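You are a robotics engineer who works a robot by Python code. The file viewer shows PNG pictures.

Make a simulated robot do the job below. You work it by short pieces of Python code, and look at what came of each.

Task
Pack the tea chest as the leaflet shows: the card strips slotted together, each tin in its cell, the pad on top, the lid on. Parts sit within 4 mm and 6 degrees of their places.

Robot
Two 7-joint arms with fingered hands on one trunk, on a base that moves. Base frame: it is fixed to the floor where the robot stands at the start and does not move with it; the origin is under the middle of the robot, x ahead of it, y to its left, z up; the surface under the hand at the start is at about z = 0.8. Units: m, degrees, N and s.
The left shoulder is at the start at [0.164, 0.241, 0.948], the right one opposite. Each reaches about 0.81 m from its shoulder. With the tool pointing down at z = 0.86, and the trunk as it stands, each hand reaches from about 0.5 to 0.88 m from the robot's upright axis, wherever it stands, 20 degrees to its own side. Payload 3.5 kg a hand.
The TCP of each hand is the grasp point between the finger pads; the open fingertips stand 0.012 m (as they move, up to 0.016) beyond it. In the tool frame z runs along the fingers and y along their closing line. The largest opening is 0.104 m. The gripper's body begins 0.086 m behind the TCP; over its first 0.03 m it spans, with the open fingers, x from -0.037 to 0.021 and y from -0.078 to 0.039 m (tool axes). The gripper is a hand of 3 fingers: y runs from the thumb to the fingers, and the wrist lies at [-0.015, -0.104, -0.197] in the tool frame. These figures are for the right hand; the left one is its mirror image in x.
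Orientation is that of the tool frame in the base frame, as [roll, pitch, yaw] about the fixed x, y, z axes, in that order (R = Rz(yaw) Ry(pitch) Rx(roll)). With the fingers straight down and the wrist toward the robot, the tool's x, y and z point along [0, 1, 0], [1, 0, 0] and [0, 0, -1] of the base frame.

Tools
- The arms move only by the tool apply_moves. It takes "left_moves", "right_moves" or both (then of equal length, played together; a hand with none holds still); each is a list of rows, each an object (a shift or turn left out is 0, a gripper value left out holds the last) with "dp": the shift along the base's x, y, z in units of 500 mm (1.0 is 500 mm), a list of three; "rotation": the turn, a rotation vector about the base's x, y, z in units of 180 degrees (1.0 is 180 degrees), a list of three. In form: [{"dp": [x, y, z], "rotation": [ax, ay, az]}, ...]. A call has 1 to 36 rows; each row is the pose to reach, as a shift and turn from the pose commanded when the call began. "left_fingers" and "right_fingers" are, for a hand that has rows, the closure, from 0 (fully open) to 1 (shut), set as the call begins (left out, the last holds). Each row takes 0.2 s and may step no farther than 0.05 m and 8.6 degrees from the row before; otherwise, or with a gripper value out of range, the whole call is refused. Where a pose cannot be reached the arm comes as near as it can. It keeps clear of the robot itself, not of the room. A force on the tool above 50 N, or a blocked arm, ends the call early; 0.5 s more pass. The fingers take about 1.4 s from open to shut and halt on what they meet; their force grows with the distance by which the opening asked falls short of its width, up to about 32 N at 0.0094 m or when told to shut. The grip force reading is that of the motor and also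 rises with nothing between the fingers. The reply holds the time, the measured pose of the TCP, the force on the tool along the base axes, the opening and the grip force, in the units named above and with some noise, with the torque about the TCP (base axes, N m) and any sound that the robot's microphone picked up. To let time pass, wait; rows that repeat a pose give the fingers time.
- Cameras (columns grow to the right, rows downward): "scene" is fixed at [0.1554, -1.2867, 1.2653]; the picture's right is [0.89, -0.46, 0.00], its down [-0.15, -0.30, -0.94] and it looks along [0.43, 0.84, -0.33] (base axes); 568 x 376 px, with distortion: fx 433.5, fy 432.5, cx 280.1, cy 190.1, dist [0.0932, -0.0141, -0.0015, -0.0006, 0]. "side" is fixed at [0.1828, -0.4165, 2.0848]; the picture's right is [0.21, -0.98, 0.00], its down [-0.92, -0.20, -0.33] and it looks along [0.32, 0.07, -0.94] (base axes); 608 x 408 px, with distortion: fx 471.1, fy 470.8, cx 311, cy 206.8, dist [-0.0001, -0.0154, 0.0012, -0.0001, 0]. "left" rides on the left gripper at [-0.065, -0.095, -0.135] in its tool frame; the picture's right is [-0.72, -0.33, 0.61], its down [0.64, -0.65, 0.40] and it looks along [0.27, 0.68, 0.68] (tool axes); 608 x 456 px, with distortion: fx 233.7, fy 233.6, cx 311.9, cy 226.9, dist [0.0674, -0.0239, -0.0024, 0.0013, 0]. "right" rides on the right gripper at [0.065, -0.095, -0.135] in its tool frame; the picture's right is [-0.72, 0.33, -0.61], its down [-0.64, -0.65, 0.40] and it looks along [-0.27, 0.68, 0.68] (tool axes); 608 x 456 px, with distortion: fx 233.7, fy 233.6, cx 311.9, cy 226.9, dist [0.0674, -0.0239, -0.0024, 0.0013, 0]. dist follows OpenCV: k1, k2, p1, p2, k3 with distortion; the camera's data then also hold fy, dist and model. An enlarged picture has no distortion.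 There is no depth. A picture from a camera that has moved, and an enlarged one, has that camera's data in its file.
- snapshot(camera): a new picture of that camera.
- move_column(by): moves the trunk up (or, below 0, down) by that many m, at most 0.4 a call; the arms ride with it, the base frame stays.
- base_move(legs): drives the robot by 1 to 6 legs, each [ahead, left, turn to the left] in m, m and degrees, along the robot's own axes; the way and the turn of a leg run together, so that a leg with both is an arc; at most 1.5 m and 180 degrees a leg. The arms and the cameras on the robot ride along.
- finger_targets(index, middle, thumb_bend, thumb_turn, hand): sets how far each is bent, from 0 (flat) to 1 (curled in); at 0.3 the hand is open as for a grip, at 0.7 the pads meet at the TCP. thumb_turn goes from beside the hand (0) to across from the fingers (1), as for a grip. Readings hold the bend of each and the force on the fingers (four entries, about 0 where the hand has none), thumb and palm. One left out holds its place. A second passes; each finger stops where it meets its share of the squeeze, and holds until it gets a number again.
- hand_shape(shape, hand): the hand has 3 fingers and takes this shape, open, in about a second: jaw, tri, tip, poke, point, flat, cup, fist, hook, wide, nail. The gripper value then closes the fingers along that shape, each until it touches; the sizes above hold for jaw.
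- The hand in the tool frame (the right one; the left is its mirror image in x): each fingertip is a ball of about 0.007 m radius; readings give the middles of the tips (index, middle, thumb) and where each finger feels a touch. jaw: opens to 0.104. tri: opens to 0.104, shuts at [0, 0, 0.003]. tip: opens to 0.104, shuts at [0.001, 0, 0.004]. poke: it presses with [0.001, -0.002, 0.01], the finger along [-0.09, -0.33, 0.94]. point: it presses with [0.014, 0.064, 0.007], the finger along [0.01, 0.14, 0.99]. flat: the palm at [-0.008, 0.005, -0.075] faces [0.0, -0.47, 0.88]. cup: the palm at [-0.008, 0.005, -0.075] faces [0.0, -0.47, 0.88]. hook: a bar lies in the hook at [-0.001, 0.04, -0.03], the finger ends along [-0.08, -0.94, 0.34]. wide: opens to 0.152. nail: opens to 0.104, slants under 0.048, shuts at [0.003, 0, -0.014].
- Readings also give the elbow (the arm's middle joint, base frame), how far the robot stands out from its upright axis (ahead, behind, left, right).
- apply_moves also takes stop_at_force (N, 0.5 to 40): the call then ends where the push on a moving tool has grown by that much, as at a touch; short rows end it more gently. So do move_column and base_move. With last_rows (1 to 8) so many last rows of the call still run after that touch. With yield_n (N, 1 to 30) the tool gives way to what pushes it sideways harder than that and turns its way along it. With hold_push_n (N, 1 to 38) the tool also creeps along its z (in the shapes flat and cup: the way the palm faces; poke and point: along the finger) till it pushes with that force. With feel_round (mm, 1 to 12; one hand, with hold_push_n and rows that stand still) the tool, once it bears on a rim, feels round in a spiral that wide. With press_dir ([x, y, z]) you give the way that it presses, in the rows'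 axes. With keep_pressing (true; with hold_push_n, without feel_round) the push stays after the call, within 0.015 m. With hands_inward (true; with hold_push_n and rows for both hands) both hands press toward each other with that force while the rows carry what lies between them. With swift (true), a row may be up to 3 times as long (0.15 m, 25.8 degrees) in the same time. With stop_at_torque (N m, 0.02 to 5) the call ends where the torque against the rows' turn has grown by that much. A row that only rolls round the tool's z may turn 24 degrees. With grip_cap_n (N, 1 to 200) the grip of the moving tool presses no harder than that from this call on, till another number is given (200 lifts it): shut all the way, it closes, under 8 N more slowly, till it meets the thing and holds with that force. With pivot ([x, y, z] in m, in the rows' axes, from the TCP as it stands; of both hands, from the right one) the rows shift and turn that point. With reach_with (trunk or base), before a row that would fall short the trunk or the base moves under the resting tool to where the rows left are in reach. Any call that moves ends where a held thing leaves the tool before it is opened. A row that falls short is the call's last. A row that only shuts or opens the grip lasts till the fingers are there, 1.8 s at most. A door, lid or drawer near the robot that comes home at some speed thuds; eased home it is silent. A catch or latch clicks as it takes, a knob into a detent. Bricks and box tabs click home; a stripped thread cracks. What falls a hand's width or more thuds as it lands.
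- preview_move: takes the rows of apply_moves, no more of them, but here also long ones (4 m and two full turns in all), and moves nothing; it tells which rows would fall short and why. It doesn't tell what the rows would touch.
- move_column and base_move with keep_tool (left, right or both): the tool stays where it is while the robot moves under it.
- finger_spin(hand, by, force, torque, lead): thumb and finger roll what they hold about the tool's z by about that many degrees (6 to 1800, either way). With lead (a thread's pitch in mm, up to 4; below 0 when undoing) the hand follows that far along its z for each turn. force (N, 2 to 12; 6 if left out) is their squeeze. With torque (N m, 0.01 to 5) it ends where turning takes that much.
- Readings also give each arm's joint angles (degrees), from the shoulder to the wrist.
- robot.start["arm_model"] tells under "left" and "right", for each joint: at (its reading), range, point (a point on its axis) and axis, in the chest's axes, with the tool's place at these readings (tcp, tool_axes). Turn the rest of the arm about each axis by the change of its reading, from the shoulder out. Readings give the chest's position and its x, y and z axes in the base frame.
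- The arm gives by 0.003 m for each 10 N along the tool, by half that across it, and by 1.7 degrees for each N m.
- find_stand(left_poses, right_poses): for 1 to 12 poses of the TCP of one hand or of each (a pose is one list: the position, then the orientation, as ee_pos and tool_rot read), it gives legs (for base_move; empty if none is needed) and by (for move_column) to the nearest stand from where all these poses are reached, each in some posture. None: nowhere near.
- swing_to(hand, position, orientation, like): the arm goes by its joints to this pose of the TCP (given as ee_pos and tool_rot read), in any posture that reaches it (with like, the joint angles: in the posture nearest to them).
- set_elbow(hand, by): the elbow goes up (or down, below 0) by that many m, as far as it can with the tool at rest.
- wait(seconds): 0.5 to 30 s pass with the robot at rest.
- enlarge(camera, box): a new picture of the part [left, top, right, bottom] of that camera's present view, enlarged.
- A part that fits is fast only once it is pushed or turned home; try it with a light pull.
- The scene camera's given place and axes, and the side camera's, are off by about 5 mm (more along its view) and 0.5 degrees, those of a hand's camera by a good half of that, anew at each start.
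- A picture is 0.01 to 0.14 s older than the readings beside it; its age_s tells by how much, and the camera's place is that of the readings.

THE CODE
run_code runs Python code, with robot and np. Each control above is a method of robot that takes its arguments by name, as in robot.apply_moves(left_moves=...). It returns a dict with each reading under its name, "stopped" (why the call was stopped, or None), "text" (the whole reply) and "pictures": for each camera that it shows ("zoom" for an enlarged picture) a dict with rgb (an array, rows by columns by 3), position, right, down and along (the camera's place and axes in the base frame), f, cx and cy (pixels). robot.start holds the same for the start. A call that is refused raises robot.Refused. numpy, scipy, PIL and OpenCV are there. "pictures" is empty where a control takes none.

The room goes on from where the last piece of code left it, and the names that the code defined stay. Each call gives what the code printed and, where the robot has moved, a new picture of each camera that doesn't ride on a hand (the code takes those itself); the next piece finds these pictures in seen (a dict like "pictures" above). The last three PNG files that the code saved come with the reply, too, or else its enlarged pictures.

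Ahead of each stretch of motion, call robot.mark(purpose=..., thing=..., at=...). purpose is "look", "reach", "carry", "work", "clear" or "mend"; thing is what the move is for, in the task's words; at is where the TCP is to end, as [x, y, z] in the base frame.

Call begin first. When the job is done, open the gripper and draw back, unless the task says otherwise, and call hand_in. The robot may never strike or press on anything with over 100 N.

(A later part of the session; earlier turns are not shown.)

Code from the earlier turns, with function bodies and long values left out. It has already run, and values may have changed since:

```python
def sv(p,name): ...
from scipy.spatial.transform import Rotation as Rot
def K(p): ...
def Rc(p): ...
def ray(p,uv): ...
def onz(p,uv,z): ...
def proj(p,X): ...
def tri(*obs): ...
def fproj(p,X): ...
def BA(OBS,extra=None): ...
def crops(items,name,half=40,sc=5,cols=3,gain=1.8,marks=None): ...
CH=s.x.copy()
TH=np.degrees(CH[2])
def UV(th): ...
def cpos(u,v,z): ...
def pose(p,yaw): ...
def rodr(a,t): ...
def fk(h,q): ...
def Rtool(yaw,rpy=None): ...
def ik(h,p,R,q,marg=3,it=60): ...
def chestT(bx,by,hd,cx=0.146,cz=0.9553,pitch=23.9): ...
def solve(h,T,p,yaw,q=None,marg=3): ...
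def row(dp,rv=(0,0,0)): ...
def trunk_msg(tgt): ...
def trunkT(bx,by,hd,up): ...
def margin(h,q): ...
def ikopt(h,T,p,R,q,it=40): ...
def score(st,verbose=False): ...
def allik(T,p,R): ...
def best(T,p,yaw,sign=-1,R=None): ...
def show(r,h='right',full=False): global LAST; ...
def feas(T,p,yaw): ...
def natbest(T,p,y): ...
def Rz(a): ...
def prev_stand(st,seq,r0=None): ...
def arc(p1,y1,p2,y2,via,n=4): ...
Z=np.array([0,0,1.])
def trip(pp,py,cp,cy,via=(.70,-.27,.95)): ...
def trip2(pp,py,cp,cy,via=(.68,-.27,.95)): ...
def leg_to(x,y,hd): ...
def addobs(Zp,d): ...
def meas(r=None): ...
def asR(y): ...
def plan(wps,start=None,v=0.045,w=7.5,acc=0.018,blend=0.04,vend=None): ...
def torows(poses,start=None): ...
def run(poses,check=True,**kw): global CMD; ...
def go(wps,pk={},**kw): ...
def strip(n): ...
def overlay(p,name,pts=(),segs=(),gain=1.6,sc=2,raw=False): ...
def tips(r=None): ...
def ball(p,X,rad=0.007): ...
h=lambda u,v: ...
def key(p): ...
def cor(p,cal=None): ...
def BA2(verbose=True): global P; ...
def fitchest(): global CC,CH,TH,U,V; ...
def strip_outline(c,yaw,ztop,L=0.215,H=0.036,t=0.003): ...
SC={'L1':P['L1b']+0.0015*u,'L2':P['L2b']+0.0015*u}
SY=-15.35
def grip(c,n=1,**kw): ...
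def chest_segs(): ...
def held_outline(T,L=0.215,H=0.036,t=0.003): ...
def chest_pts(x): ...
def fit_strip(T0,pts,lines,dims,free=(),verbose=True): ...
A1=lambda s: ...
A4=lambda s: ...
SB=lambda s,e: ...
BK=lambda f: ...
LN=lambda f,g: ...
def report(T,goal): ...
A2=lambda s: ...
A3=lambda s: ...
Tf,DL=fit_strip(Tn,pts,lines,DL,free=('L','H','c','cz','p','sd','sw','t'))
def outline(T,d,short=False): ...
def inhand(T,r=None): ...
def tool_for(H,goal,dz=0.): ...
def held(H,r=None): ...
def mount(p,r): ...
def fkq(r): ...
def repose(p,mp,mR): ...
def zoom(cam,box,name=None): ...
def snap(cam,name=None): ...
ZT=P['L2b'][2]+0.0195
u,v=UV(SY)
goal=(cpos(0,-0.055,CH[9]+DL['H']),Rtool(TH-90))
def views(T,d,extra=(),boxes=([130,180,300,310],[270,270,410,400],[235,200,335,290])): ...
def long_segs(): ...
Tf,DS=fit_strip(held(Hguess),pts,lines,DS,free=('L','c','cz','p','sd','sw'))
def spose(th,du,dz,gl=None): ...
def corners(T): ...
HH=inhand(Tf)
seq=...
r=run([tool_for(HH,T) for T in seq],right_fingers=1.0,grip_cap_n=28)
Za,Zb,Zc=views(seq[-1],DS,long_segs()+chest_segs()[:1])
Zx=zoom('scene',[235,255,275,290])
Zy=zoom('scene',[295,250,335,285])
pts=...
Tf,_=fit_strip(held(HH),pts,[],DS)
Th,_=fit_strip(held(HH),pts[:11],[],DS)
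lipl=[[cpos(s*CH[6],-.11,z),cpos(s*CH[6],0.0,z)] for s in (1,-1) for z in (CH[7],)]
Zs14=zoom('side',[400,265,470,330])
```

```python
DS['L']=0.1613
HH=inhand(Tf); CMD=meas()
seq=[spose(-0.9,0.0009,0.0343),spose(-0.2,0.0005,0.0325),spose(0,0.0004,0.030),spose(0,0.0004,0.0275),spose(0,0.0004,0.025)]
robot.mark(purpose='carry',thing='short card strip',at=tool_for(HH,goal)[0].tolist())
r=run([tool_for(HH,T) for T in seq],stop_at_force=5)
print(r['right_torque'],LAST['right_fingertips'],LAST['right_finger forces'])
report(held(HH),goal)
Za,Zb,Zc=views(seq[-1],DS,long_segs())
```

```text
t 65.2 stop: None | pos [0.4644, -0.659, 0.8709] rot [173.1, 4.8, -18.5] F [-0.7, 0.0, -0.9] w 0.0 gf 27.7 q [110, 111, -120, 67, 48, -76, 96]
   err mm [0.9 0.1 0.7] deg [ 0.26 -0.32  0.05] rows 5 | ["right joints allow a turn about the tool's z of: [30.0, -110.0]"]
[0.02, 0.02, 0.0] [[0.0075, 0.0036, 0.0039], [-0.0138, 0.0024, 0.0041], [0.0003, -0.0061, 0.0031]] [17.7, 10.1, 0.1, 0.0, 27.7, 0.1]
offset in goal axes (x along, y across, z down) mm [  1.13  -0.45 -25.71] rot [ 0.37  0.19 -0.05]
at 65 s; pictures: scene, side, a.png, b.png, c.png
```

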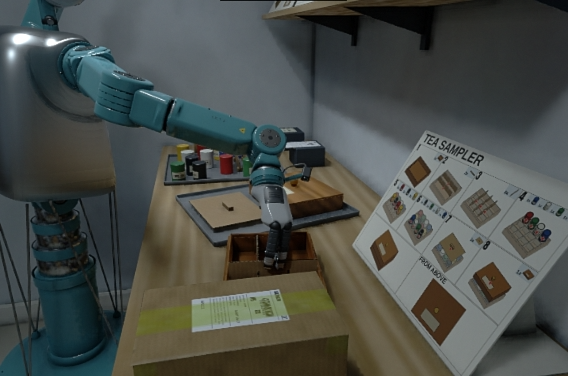

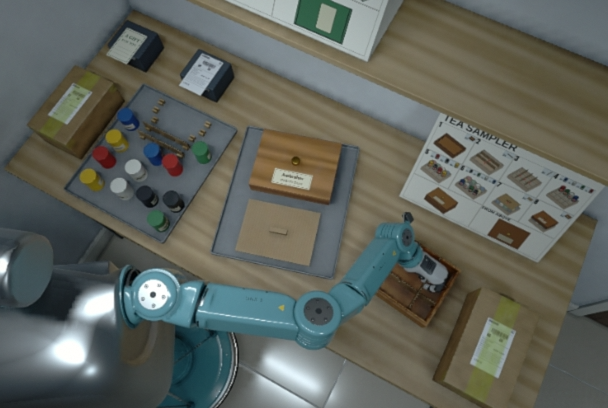

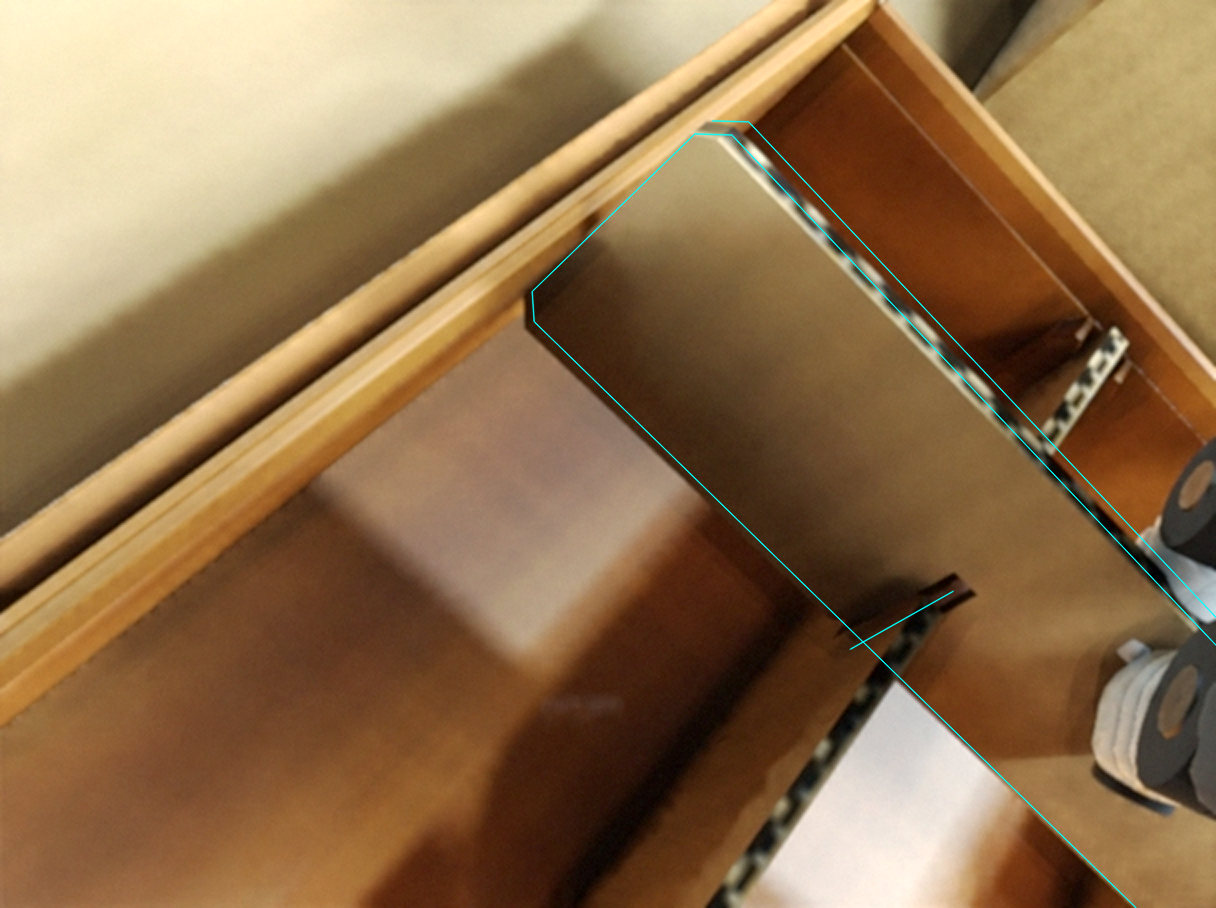

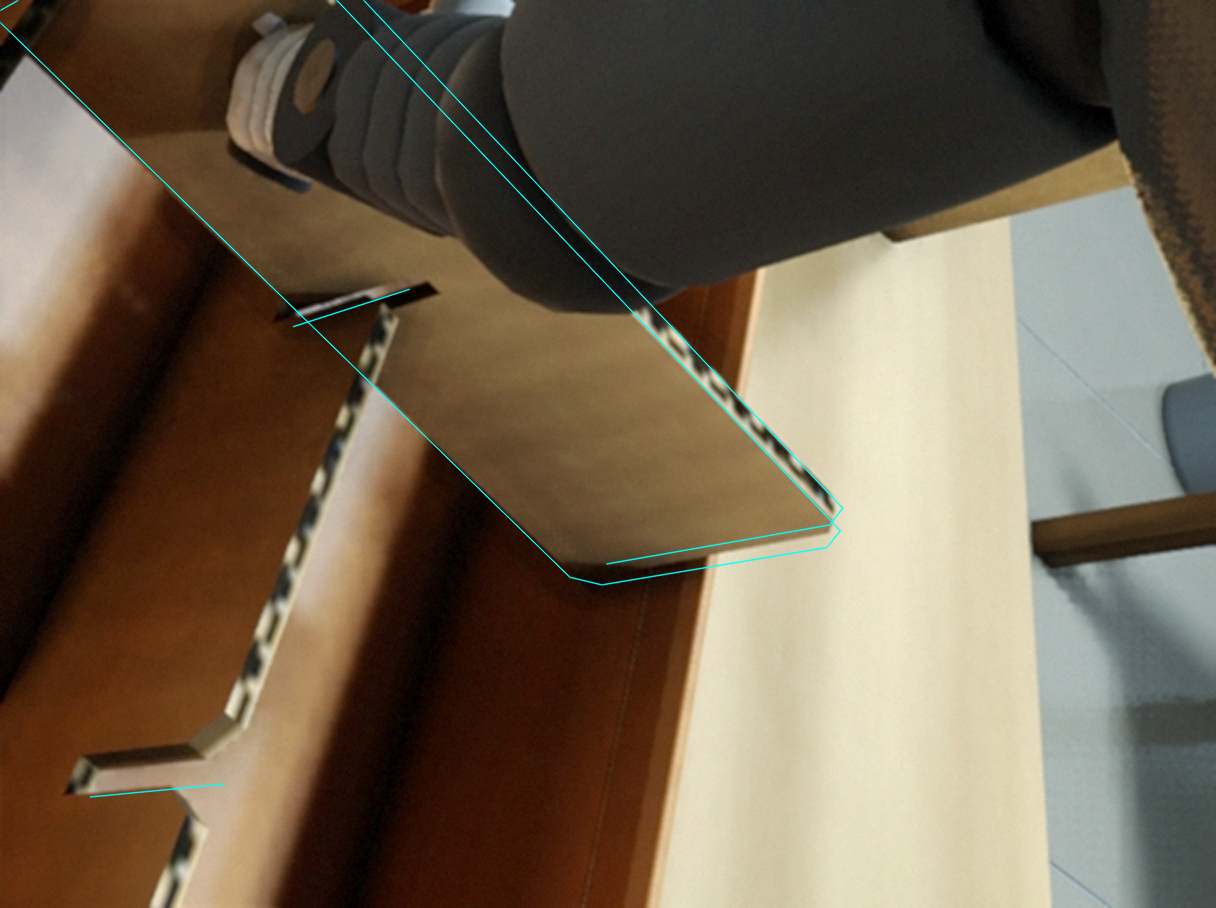

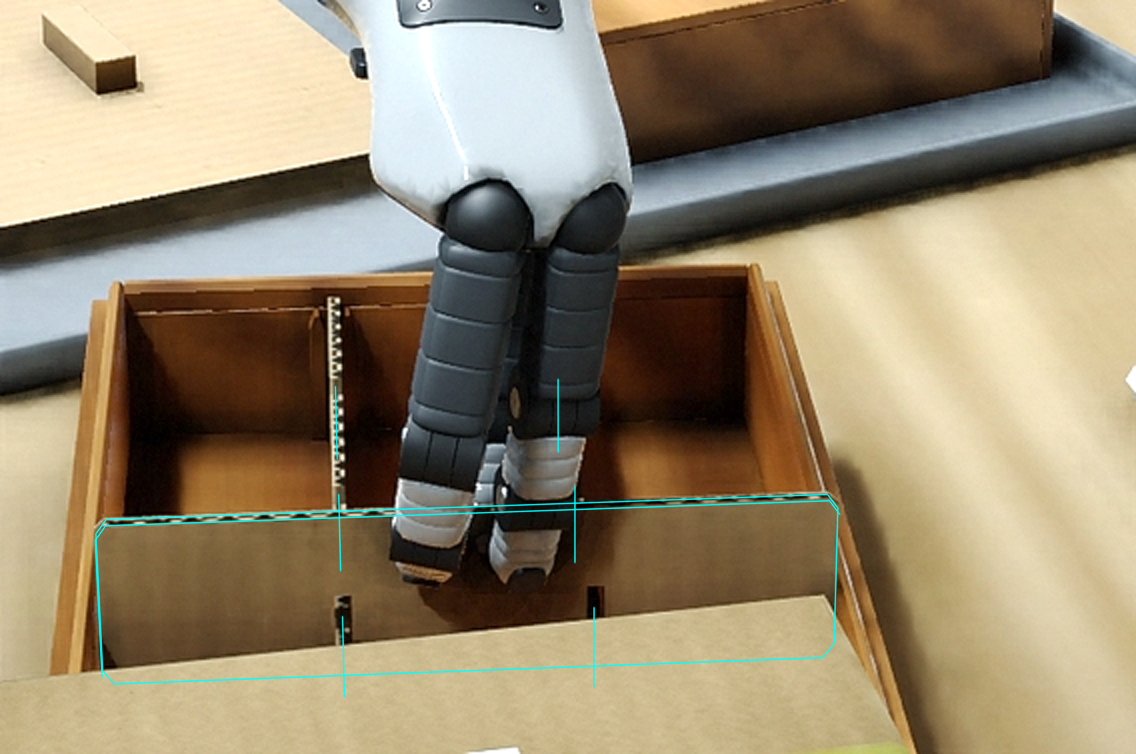

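```python
p,R=tool_for(HH,spose(0,0.0002,-0.0008))
r=go([(p,R)],pk=dict(v=0.004,acc=0.003,vend=0.003),stop_at_force=5)
print(r['right_torque'],LAST['right_fingertips'],LAST['right_finger forces'])
report(held(HH),goal)
Za,Zb,Zc=views(goal,DS,long_segs())
```

```text
t 67.1 stop: None | pos [0.4638, -0.659, 0.8452] rot [173.0, 4.8, -18.4] F [-1.0, -0.7, 0.9] w 0.0 gf 27.8 q [112, 108, -127, 64, 50, -71, 99]
   err mm [0.5 0.1 0.8] deg [ 0.17 -0.29  0.16] rows 8 | ["right joints allow a turn about the tool's z of: [20.0, -60.0]"]
[-0.03, -0.02, -0.03] [[0.0064, 0.0044, 0.004], [-0.0138, 0.0024, 0.0041], [0.0003, -0.0061, 0.0031]] [19.0, 10.9, 0.1, 0.1, 29.2, 0.0]
offset in goal axes (x along, y across, z down) mm [ 0.58 -0.21 -0.01] rot [ 0.27  0.2  -0.16]
at 67 s; pictures: scene, side, a.png, b.png, c.png
```

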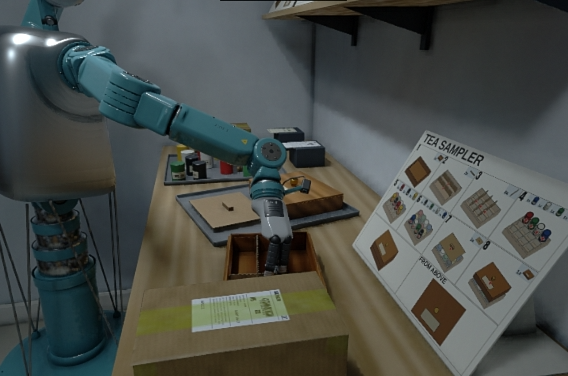

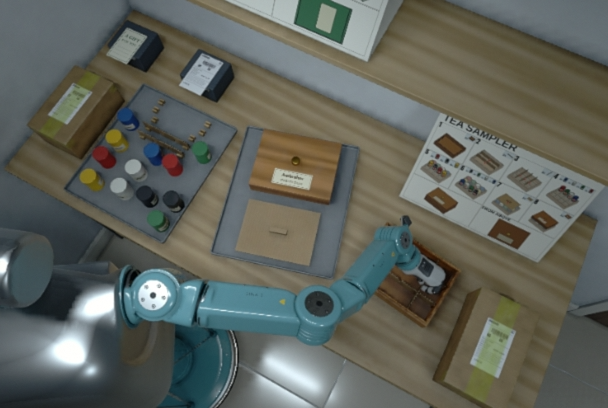

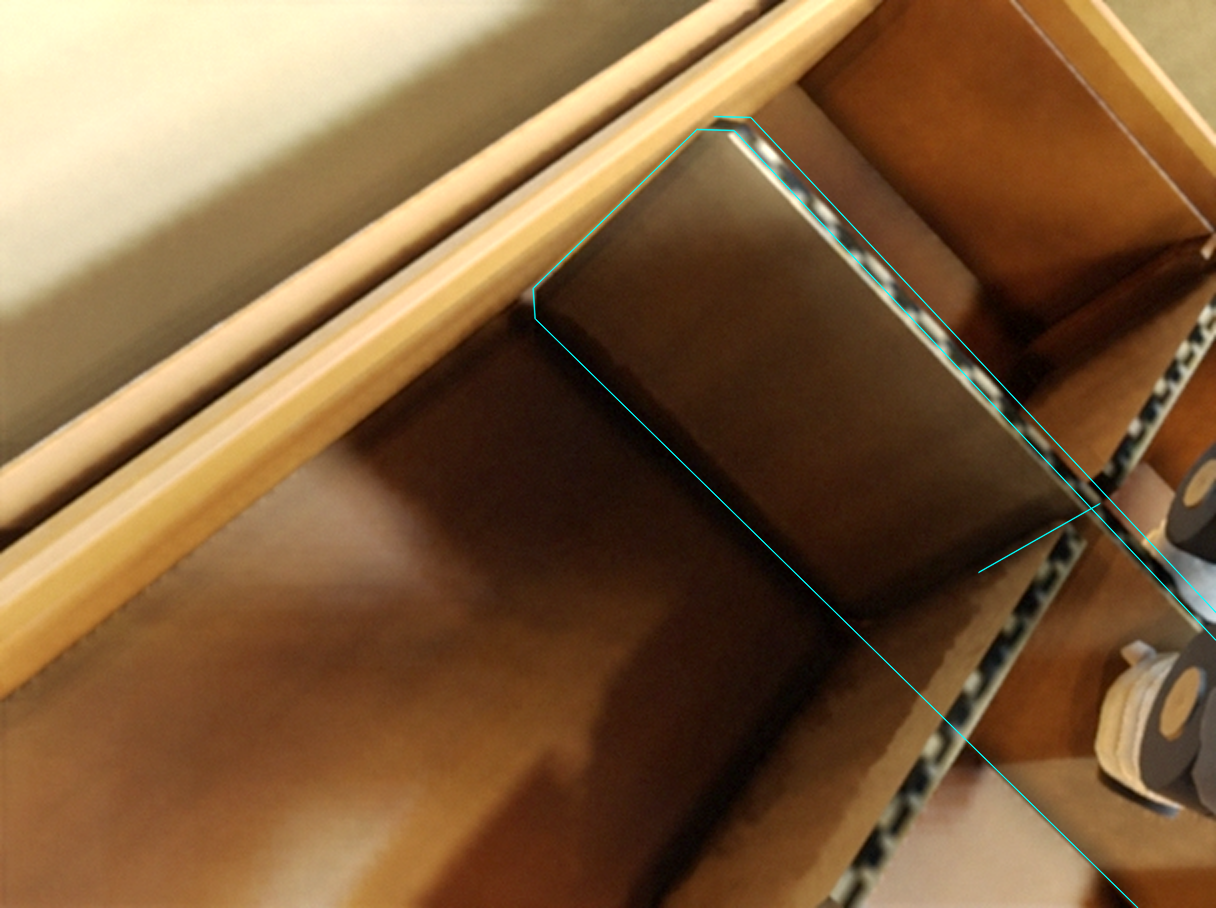

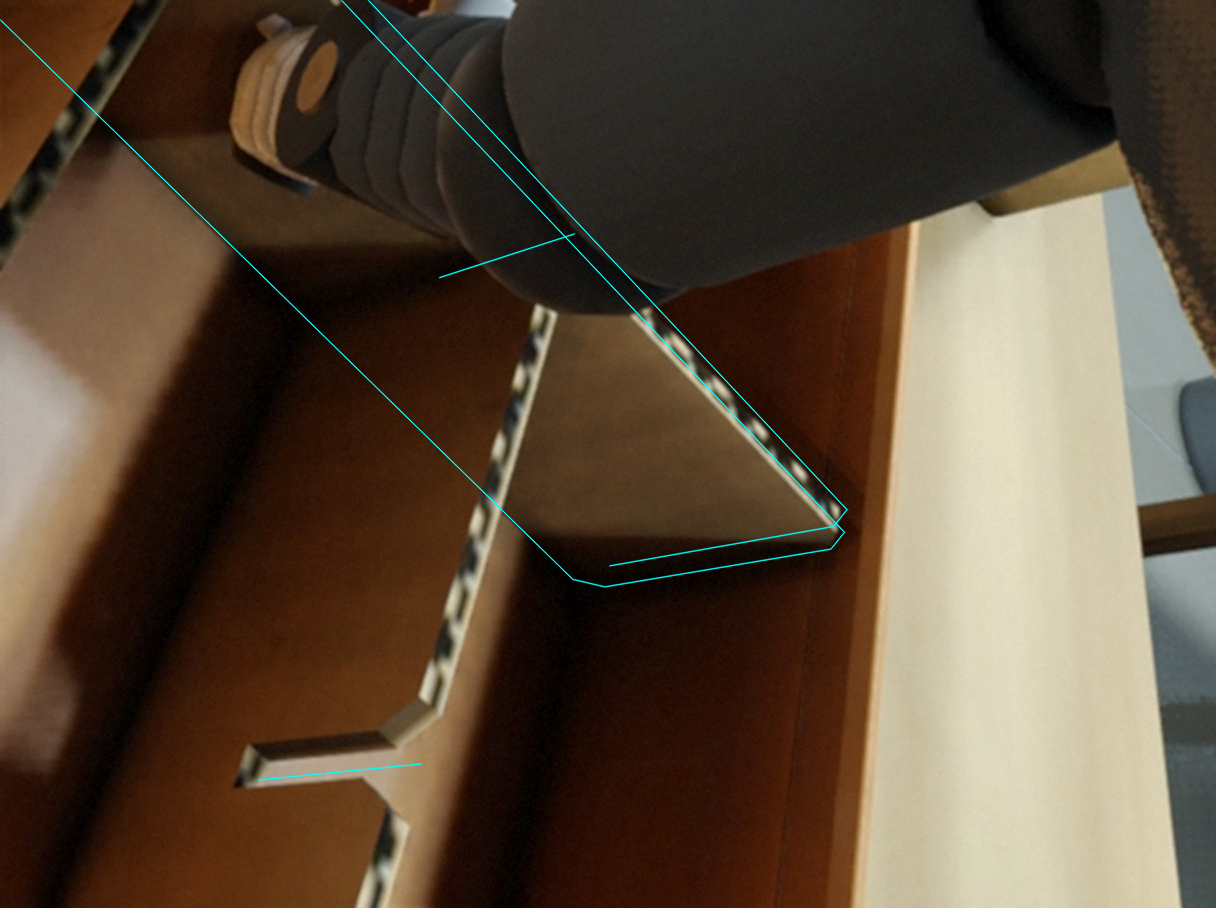

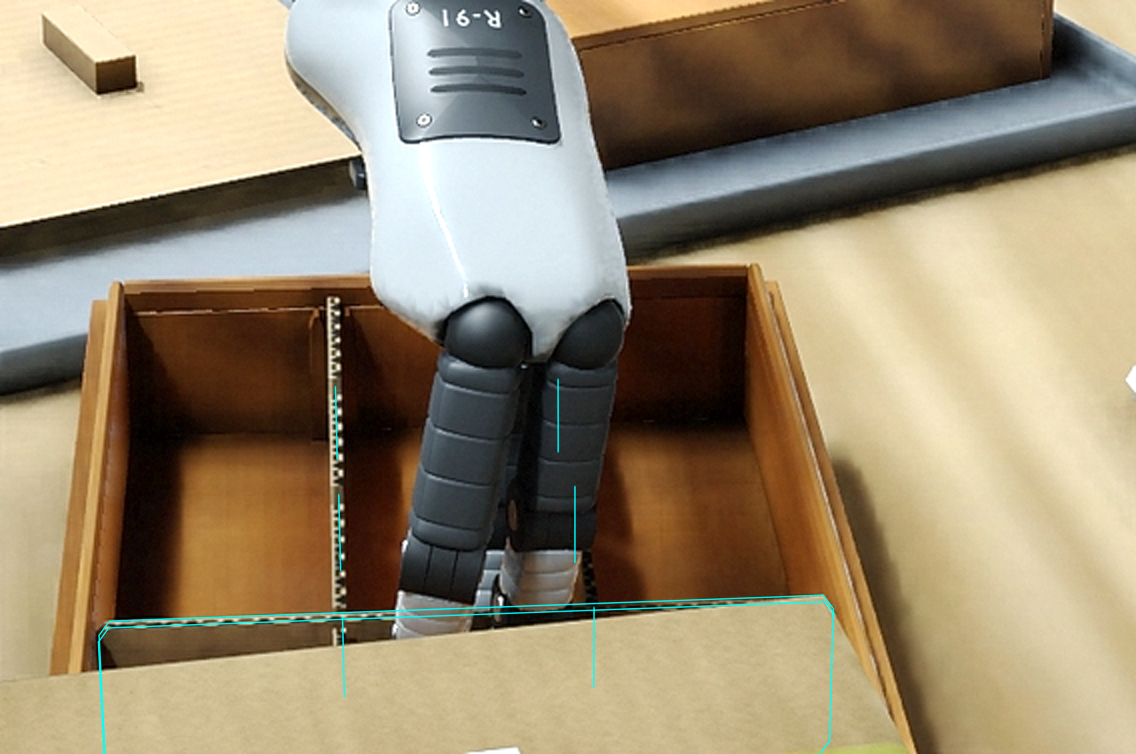

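```python
p0,R0c=CMD
robot.mark(purpose='clear',thing='short card strip',at=(p0+0.05*Z).tolist())
r=grip(0.875)
g=SC['S2']+0.003*v+0.0005*u; g[2]=ZT-0.0058
robot.mark(purpose='reach',thing='second short card strip',at=g.tolist())
r=go([(p0+0.025*Z,R0c,0.005),(p0+0.085*Z,TH-80,0.04),([.69,-.28,.94],-55,0.25),(g+0.075*Z,SY,0.04),(g+0.022*Z,SY)],pk=dict(acc=0.012))
Zc10=zoom('scene',[222,120,292,183])
overlay(Zc10,'a.png',[],[ball(Zc10,t) for t in tips()]+strip_outline(SC['S2'],SY,ZT,L=.16,H=.04))
Zs15=zoom('side',[350,220,465,330]); overlay(Zs15,'b.png',[],long_segs()+chest_segs()[:1],gain=2)
Zc15=zoom('scene',[220,215,335,295]); overlay(Zc15,'c.png',[],long_segs()+chest_segs(),gain=2)
```

```text
t 68.5 stop: None | pos [0.4638, -0.6589, 0.8448] rot [173.1, 4.8, -18.4] F [0.3, 1.0, 0.2] w 0.0139 gf 0.1 q [112, 108, -127, 64, 50, -71, 99]
   tips [[0.0058, 0.0136, 0.0042], [-0.0108, 0.0131, 0.0032], [-0.0004, -0.0152, 0.0033]] ff [0.0, 0.1, 0.0, 0.1, 0.0, 0.0]
t 74.1 stop: None | pos [0.7484, 0.16, 0.8596] rot [-180.0, -0.2, 74.7] F [0.5, 0.3, 0.6] w 0.0137 gf 0.0 q [95, 19, -107, 79, 52, -77, 104]
   err mm [-0.7  0.8 -1.6] deg [ 0.19 -0.05  0.05] rows 26 | ["right joints allow a turn about the tool's z of: [50.0, -70.0]"]
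at 74 s; pictures: scene, side, a.png, b.png, c.png
```

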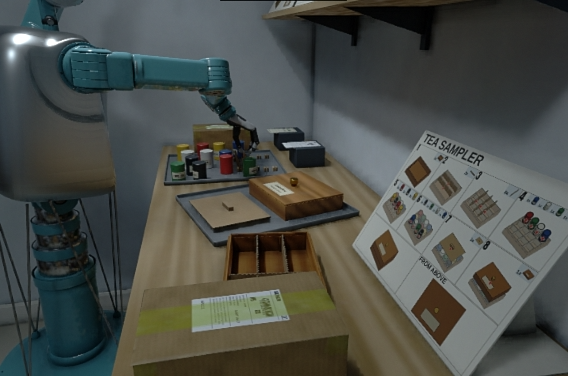

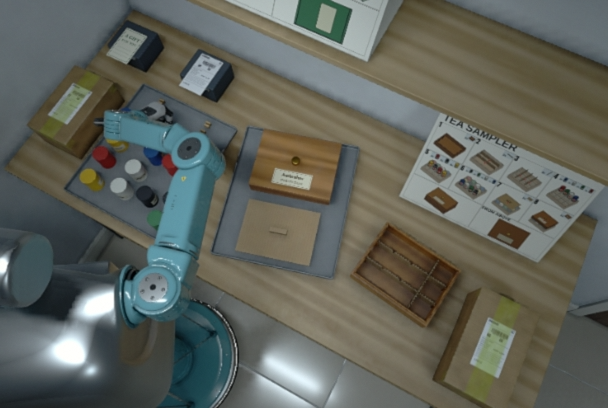

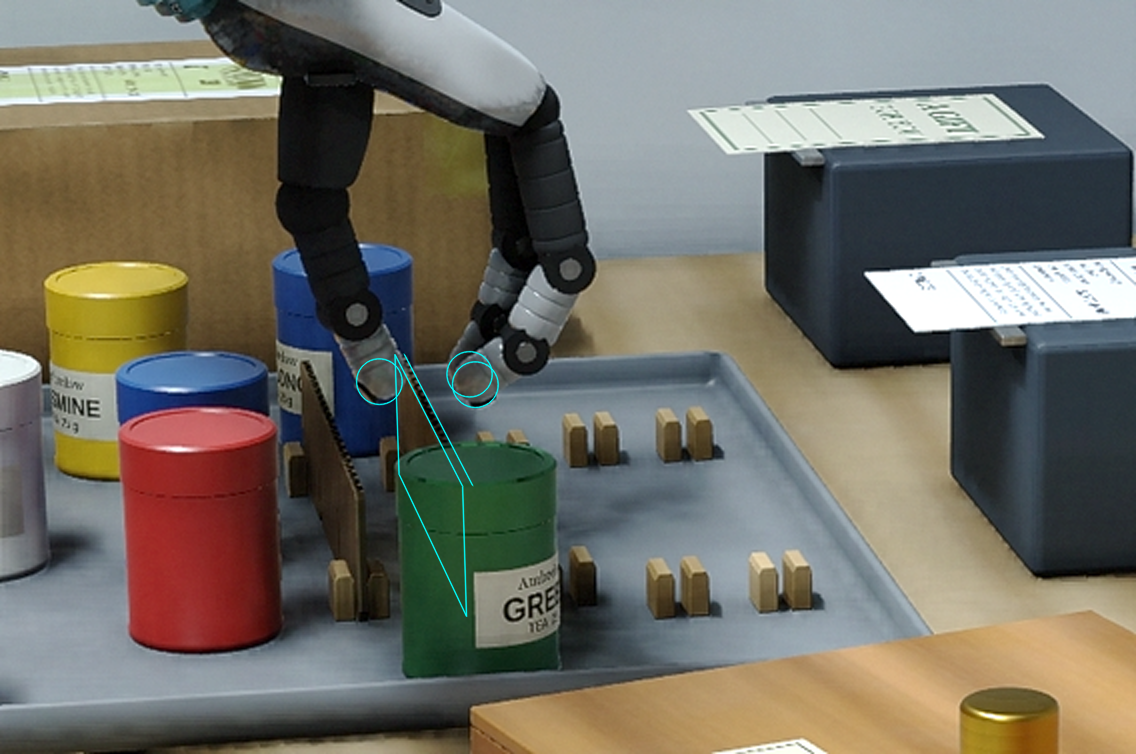

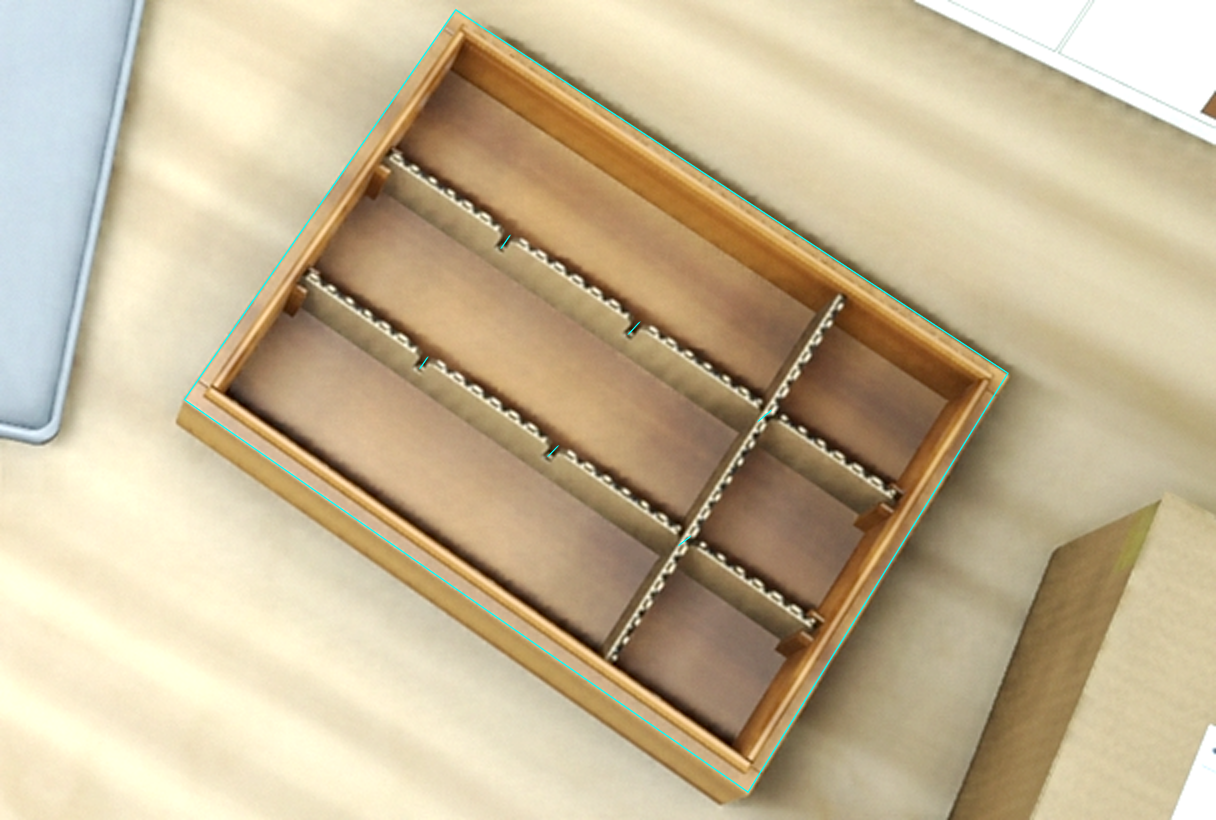

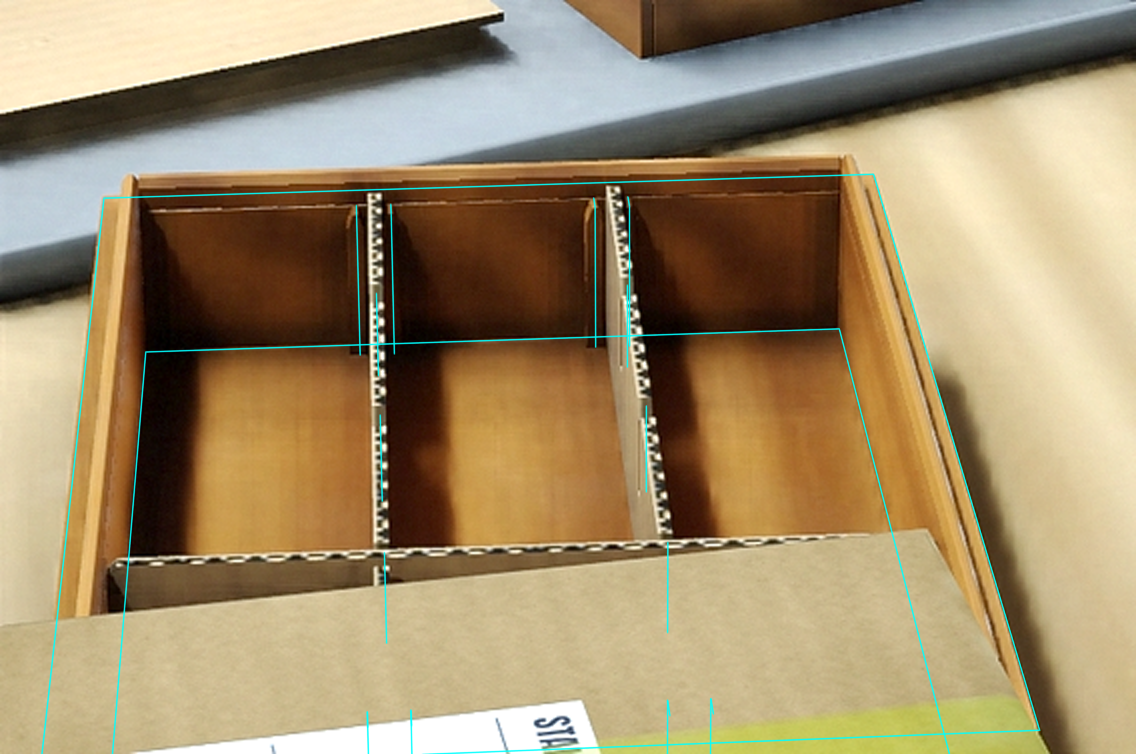

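```python
r=go([(g+0.0006*u+0.0005*Z,SY)],pk=dict(v=0.012,acc=0.008))
r=grip(1.0,n=4,grip_cap_n=26)
GP,GR=meas()
assert r['right_finger_force']>5 and r['right_finger forces'][4]>3
goal=(cpos(0,0,CH[9]+DL['H']),Rtool(TH-90))
Hguess=(np.array([-0.004,0.0,-0.0058]),Rot.from_rotvec(np.radians([3.5,1.5,1])).as_matrix())
hov,Rh=tool_for(Hguess,goal,0.060)
robot.mark(purpose='carry',thing='second short card strip',at=(hov-0.060*Z).tolist())
p0=CMD[0]
r=go([(p0+0.03*Z,SY,0.005),(p0+0.10*Z,SY,0.04),([.69,-.26,.955],-55,0.25),(hov+0.04*Z,Rh,0.04),(hov,Rh)],pk=dict(acc=0.009))
print(r['right_fingertips'],r['right_finger forces'])
BX=([130,180,300,310],[270,270,410,400],[220,195,330,285])
Za,Zb,Zc=views(held(Hguess),DS,long_segs(),BX)
```

```text
t 75.0 stop: None | pos [0.7498, 0.1595, 0.8383] rot [179.9, -0.2, 74.7] F [-0.2, 0.1, 0.5] w 0.0137 gf 0.1 q [93, 19, -107, 77, 50, -76, 105]
   err mm [ 0.2  0.5 -1.4] deg [ 0.17 -0.15  0.05] rows 3 | ["right joints allow a turn about the tool's z of: [50.0, -60.0]"]
t 76.5 stop: None | pos [0.75, 0.1592, 0.8384] rot [179.9, -0.2, 74.6] F [1.0, -0.2, -0.5] w 0.0 gf 25.9 q [93, 19, -107, 77, 50, -76, 105]
   tips [[0.007, 0.0045, 0.004], [-0.0117, 0.0058, 0.0042], [0.0002, -0.0064, 0.0025]] ff [15.9, 9.2, 0.0, 0.1, 24.7, 0.0]
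t 82.1 stop: None | pos [0.486, -0.6054, 0.9042] rot [176.7, 1.6, -22.7] F [-0.4, 0.0, 0.0] w 0.0 gf 25.7 q [112, 114, -110, 81, 46, -90, 101]
   err mm [ 0.9  2.3 -0.3] deg [ 0.2  -0.01 -0.18] rows 26 | ["right joints allow a turn about the tool's z of: [50.0, -140.0]"]
[[0.0062, 0.0046, 0.0034], [-0.0107, 0.0054, 0.0039], [0.0002, -0.0064, 0.0025]] [15.8, 8.7, 0.1, 0.1, 24.6, 0.1]
at 82 s; pictures: scene, side, a.png, b.png, c.png
```

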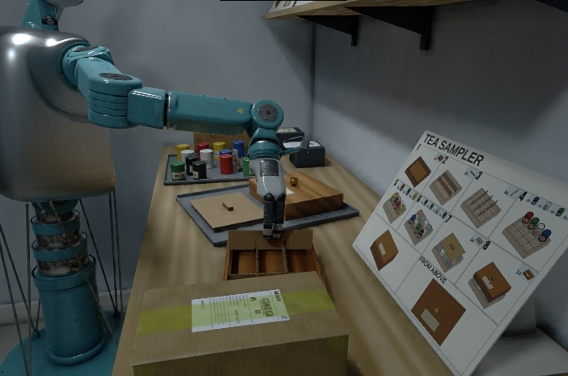

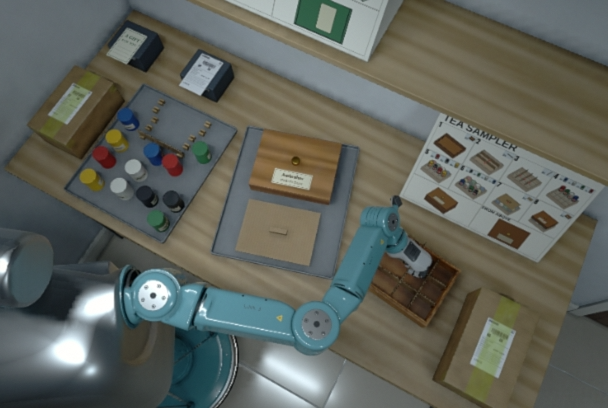

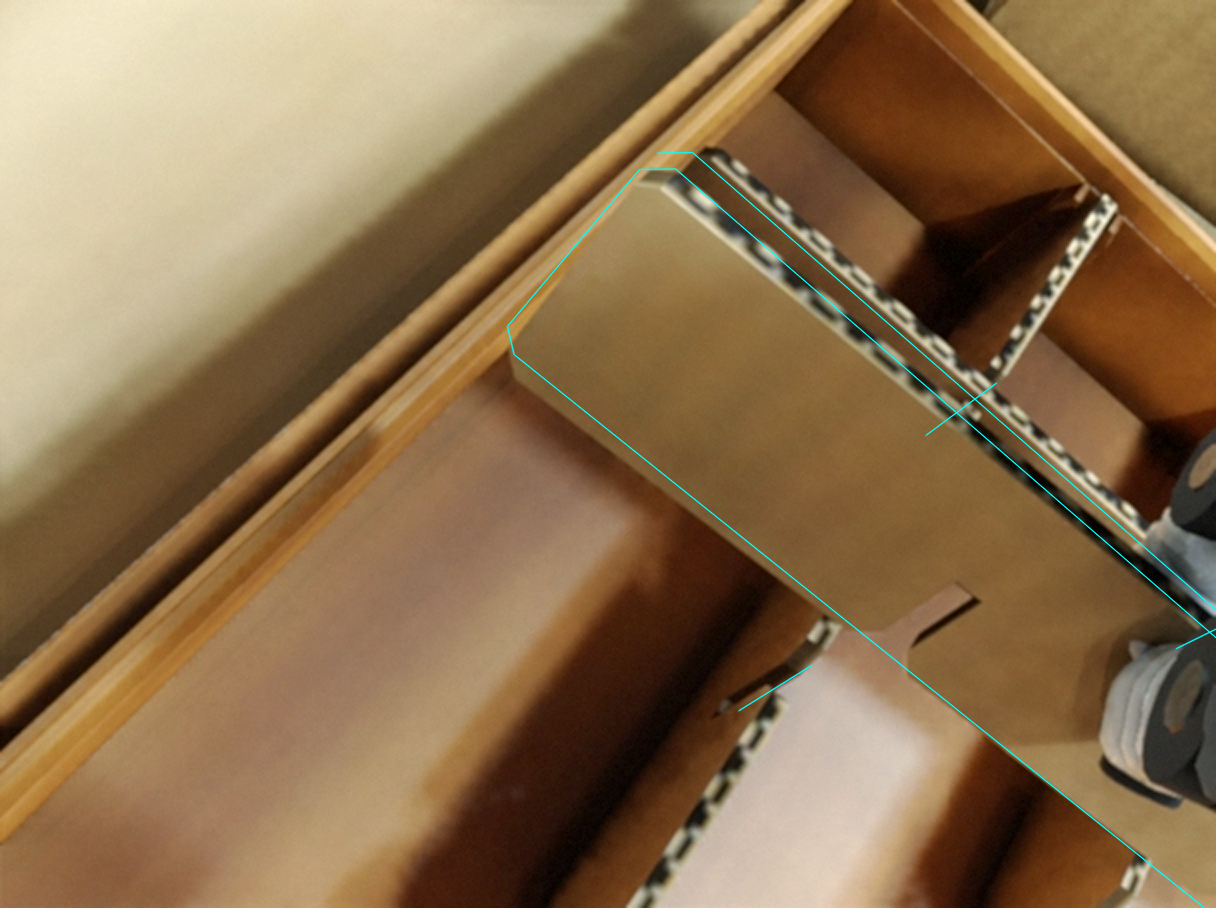

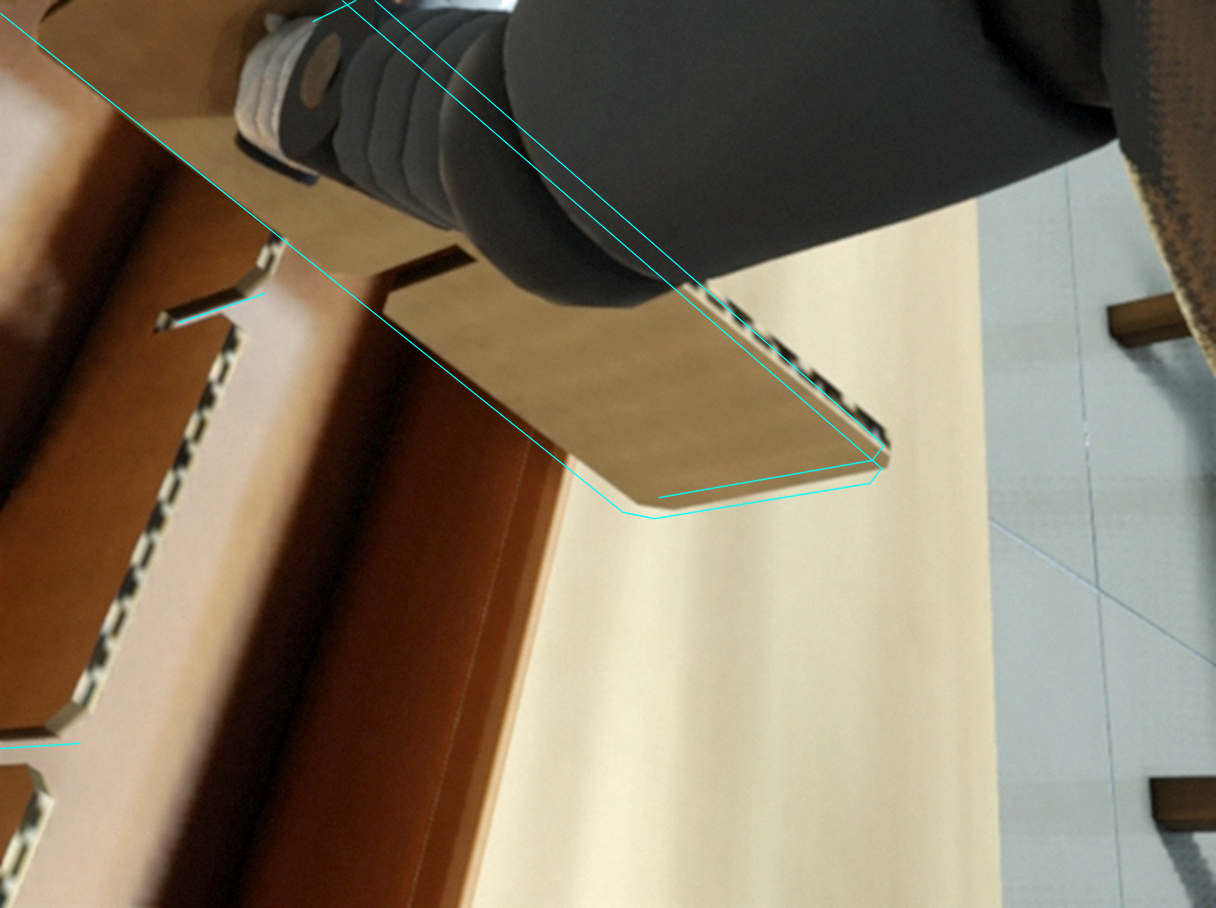

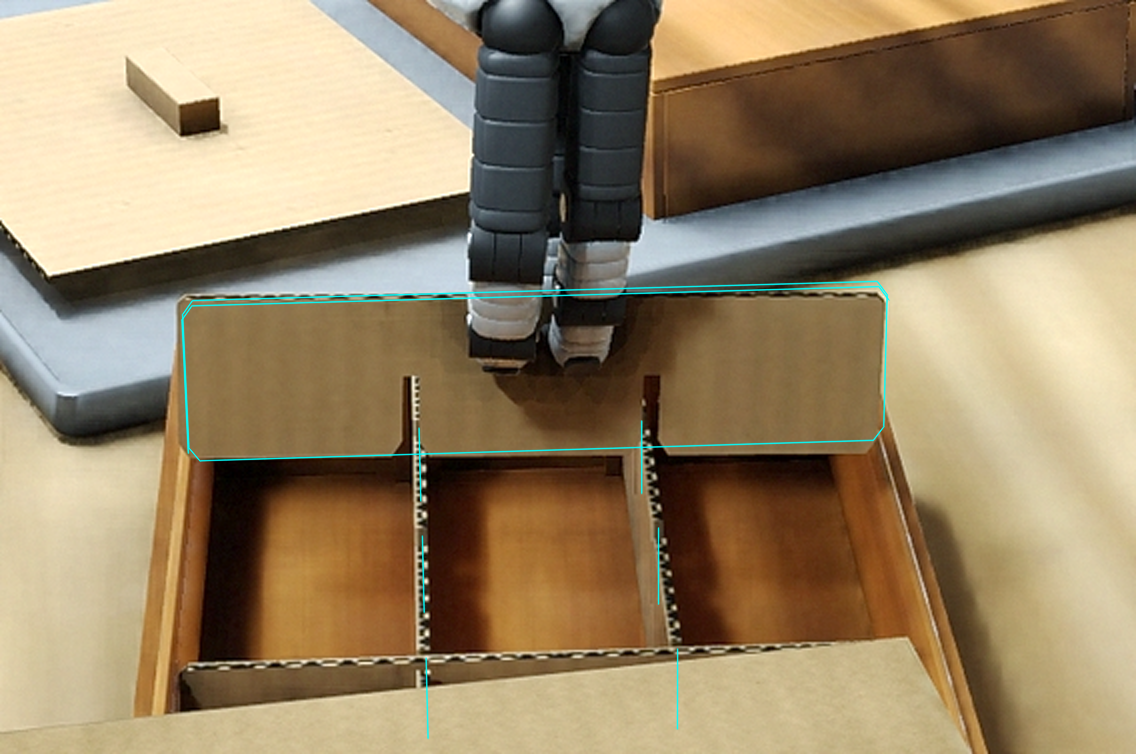

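```python
pts=[(Za,h(660,189),A1(1)),(Za,h(632,184),A2(1)),(Za,h(510,346),A3(1)),(Za,h(513,374),A4(1)),(Za,h(957,582),SB(1,1)),(Za,h(981,602),SB(1,-1)),
 (Zb,h(890,455),A1(-1)),(Zb,h(887,466),A2(-1)),(Zb,h(673,510),A3(-1)),(Zb,h(640,504),A4(-1)),(Zb,h(456,244),SB(-1,1)),(Zb,h(477,260),SB(-1,-1)),
 (Zc,h(187,301),BK(A1(-1))),(Zc,h(878,297),BK(A1(1))),(Zc,h(644,376),BK(SB(1,-1))),(Zc,h(660,375),BK(SB(1,1))),(Zc,h(403,376),BK(SB(-1,-1))),(Zc,h(420,376),BK(SB(-1,1))),(Zc,h(193,458),BK(A4(-1))),(Zc,h(866,453),BK(A4(1)))]
Tf,_=fit_strip(held(Hguess),pts,[],DS); report(Tf,goal); corners(Tf)
Th,_=fit_strip(Tf,pts[:12],[],DS,verbose=False); report(Th,goal)
HH=inhand(Tf); CMD=meas(); print(HH[0],np.degrees(Rot.from_matrix(HH[1]).as_rotvec()))
seq=[spose(0,0,0.0565),spose(0,0,0.053),spose(0,0,0.049),spose(0,0,0.046),spose(0,0,0.0445)]
r=run([tool_for(HH,T) for T in seq])
print(r['right_torque'],LAST['right_fingertips'],LAST['right_finger forces'])
report(held(HH),goal)
BX=([130,180,300,310],[270,270,410,400],[220,220,325,290])
Za,Zb,Zc=views(seq[-1],DS,long_segs(),BX)
```

```text
res [1.9, -1.5, -1.7, 1.8, -2.2, 0.1, 0.1, 0.1, 0.0, -0.2, 0.9, -0.0, 3.2, 0.1, -0.8, 2.2, -0.0, 0.2, 0.7, 0.3, 0.5, -0.7, 1.3, 0.2, 1.4, -0.0, -0.6, -1.4, 0.8, 0.5, 0.8, 0.9, 1.7, 1.9, 1.2, 1.8, -0.2, 2.1, 1.1, 0.2]
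{'L': 0.1613, 'H': 0.0407, 'c': 0.0024, 'p': 0.0275, 'sd': 0.0204, 'sw': 0.0037, 't': 0.0028, 'cz': 0.0034}
offset in goal axes (x along, y across, z down) mm [ -0.37  -2.02 -59.5 ] rot [ 0.16 -1.56 -0.55]
back A2 [ 80.1   2.8 904.2]; back A3 [ 79.2   2.9 870.3]; back A4 [ 76.8   2.9 867. ]; front A2 [-81.1   1.3 908.6]; front A3 [-82.    1.3 874.7]; front A4 [-79.7   1.4 871.3]; slot b [ 26.1   2.4 872.4]; slot f [-28.8   1.9 873.9]; 
offset in goal axes (x along, y across, z down) mm [ -0.4   -1.76 -59.04] rot [ 0.1  -1.66 -0.44]
[-0.0043  0.0004 -0.0055] [3.4754 0.0306 0.2362]
t 83.3 stop: None | pos [0.4855, -0.6086, 0.8895] rot [176.4, -0.3, -22.9] F [-0.2, -1.1, 0.4] w 0.0 gf 26.2 q [112, 115, -113, 81, 46, -87, 104]
   err mm [-0.2 -1.1  0.2] deg [-0.25 -0.26  0.35] rows 5 | ["right joints allow a turn about the tool's z of: [50.0, -140.0]"]
[0.01, 0.04, 0.0] [[0.0062, 0.0046, 0.0034], [-0.0107, 0.0054, 0.0039], [0.0002, -0.0064, 0.0025]] [15.7, 8.6, 0.0, 0.0, 24.5, 0.0]
offset in goal axes (x along, y across, z down) mm [  0.26   1.07 -44.66] rot [-0.12  0.34 -0.35]
at 83 s; pictures: scene, side, a.png, b.png, c.png
```

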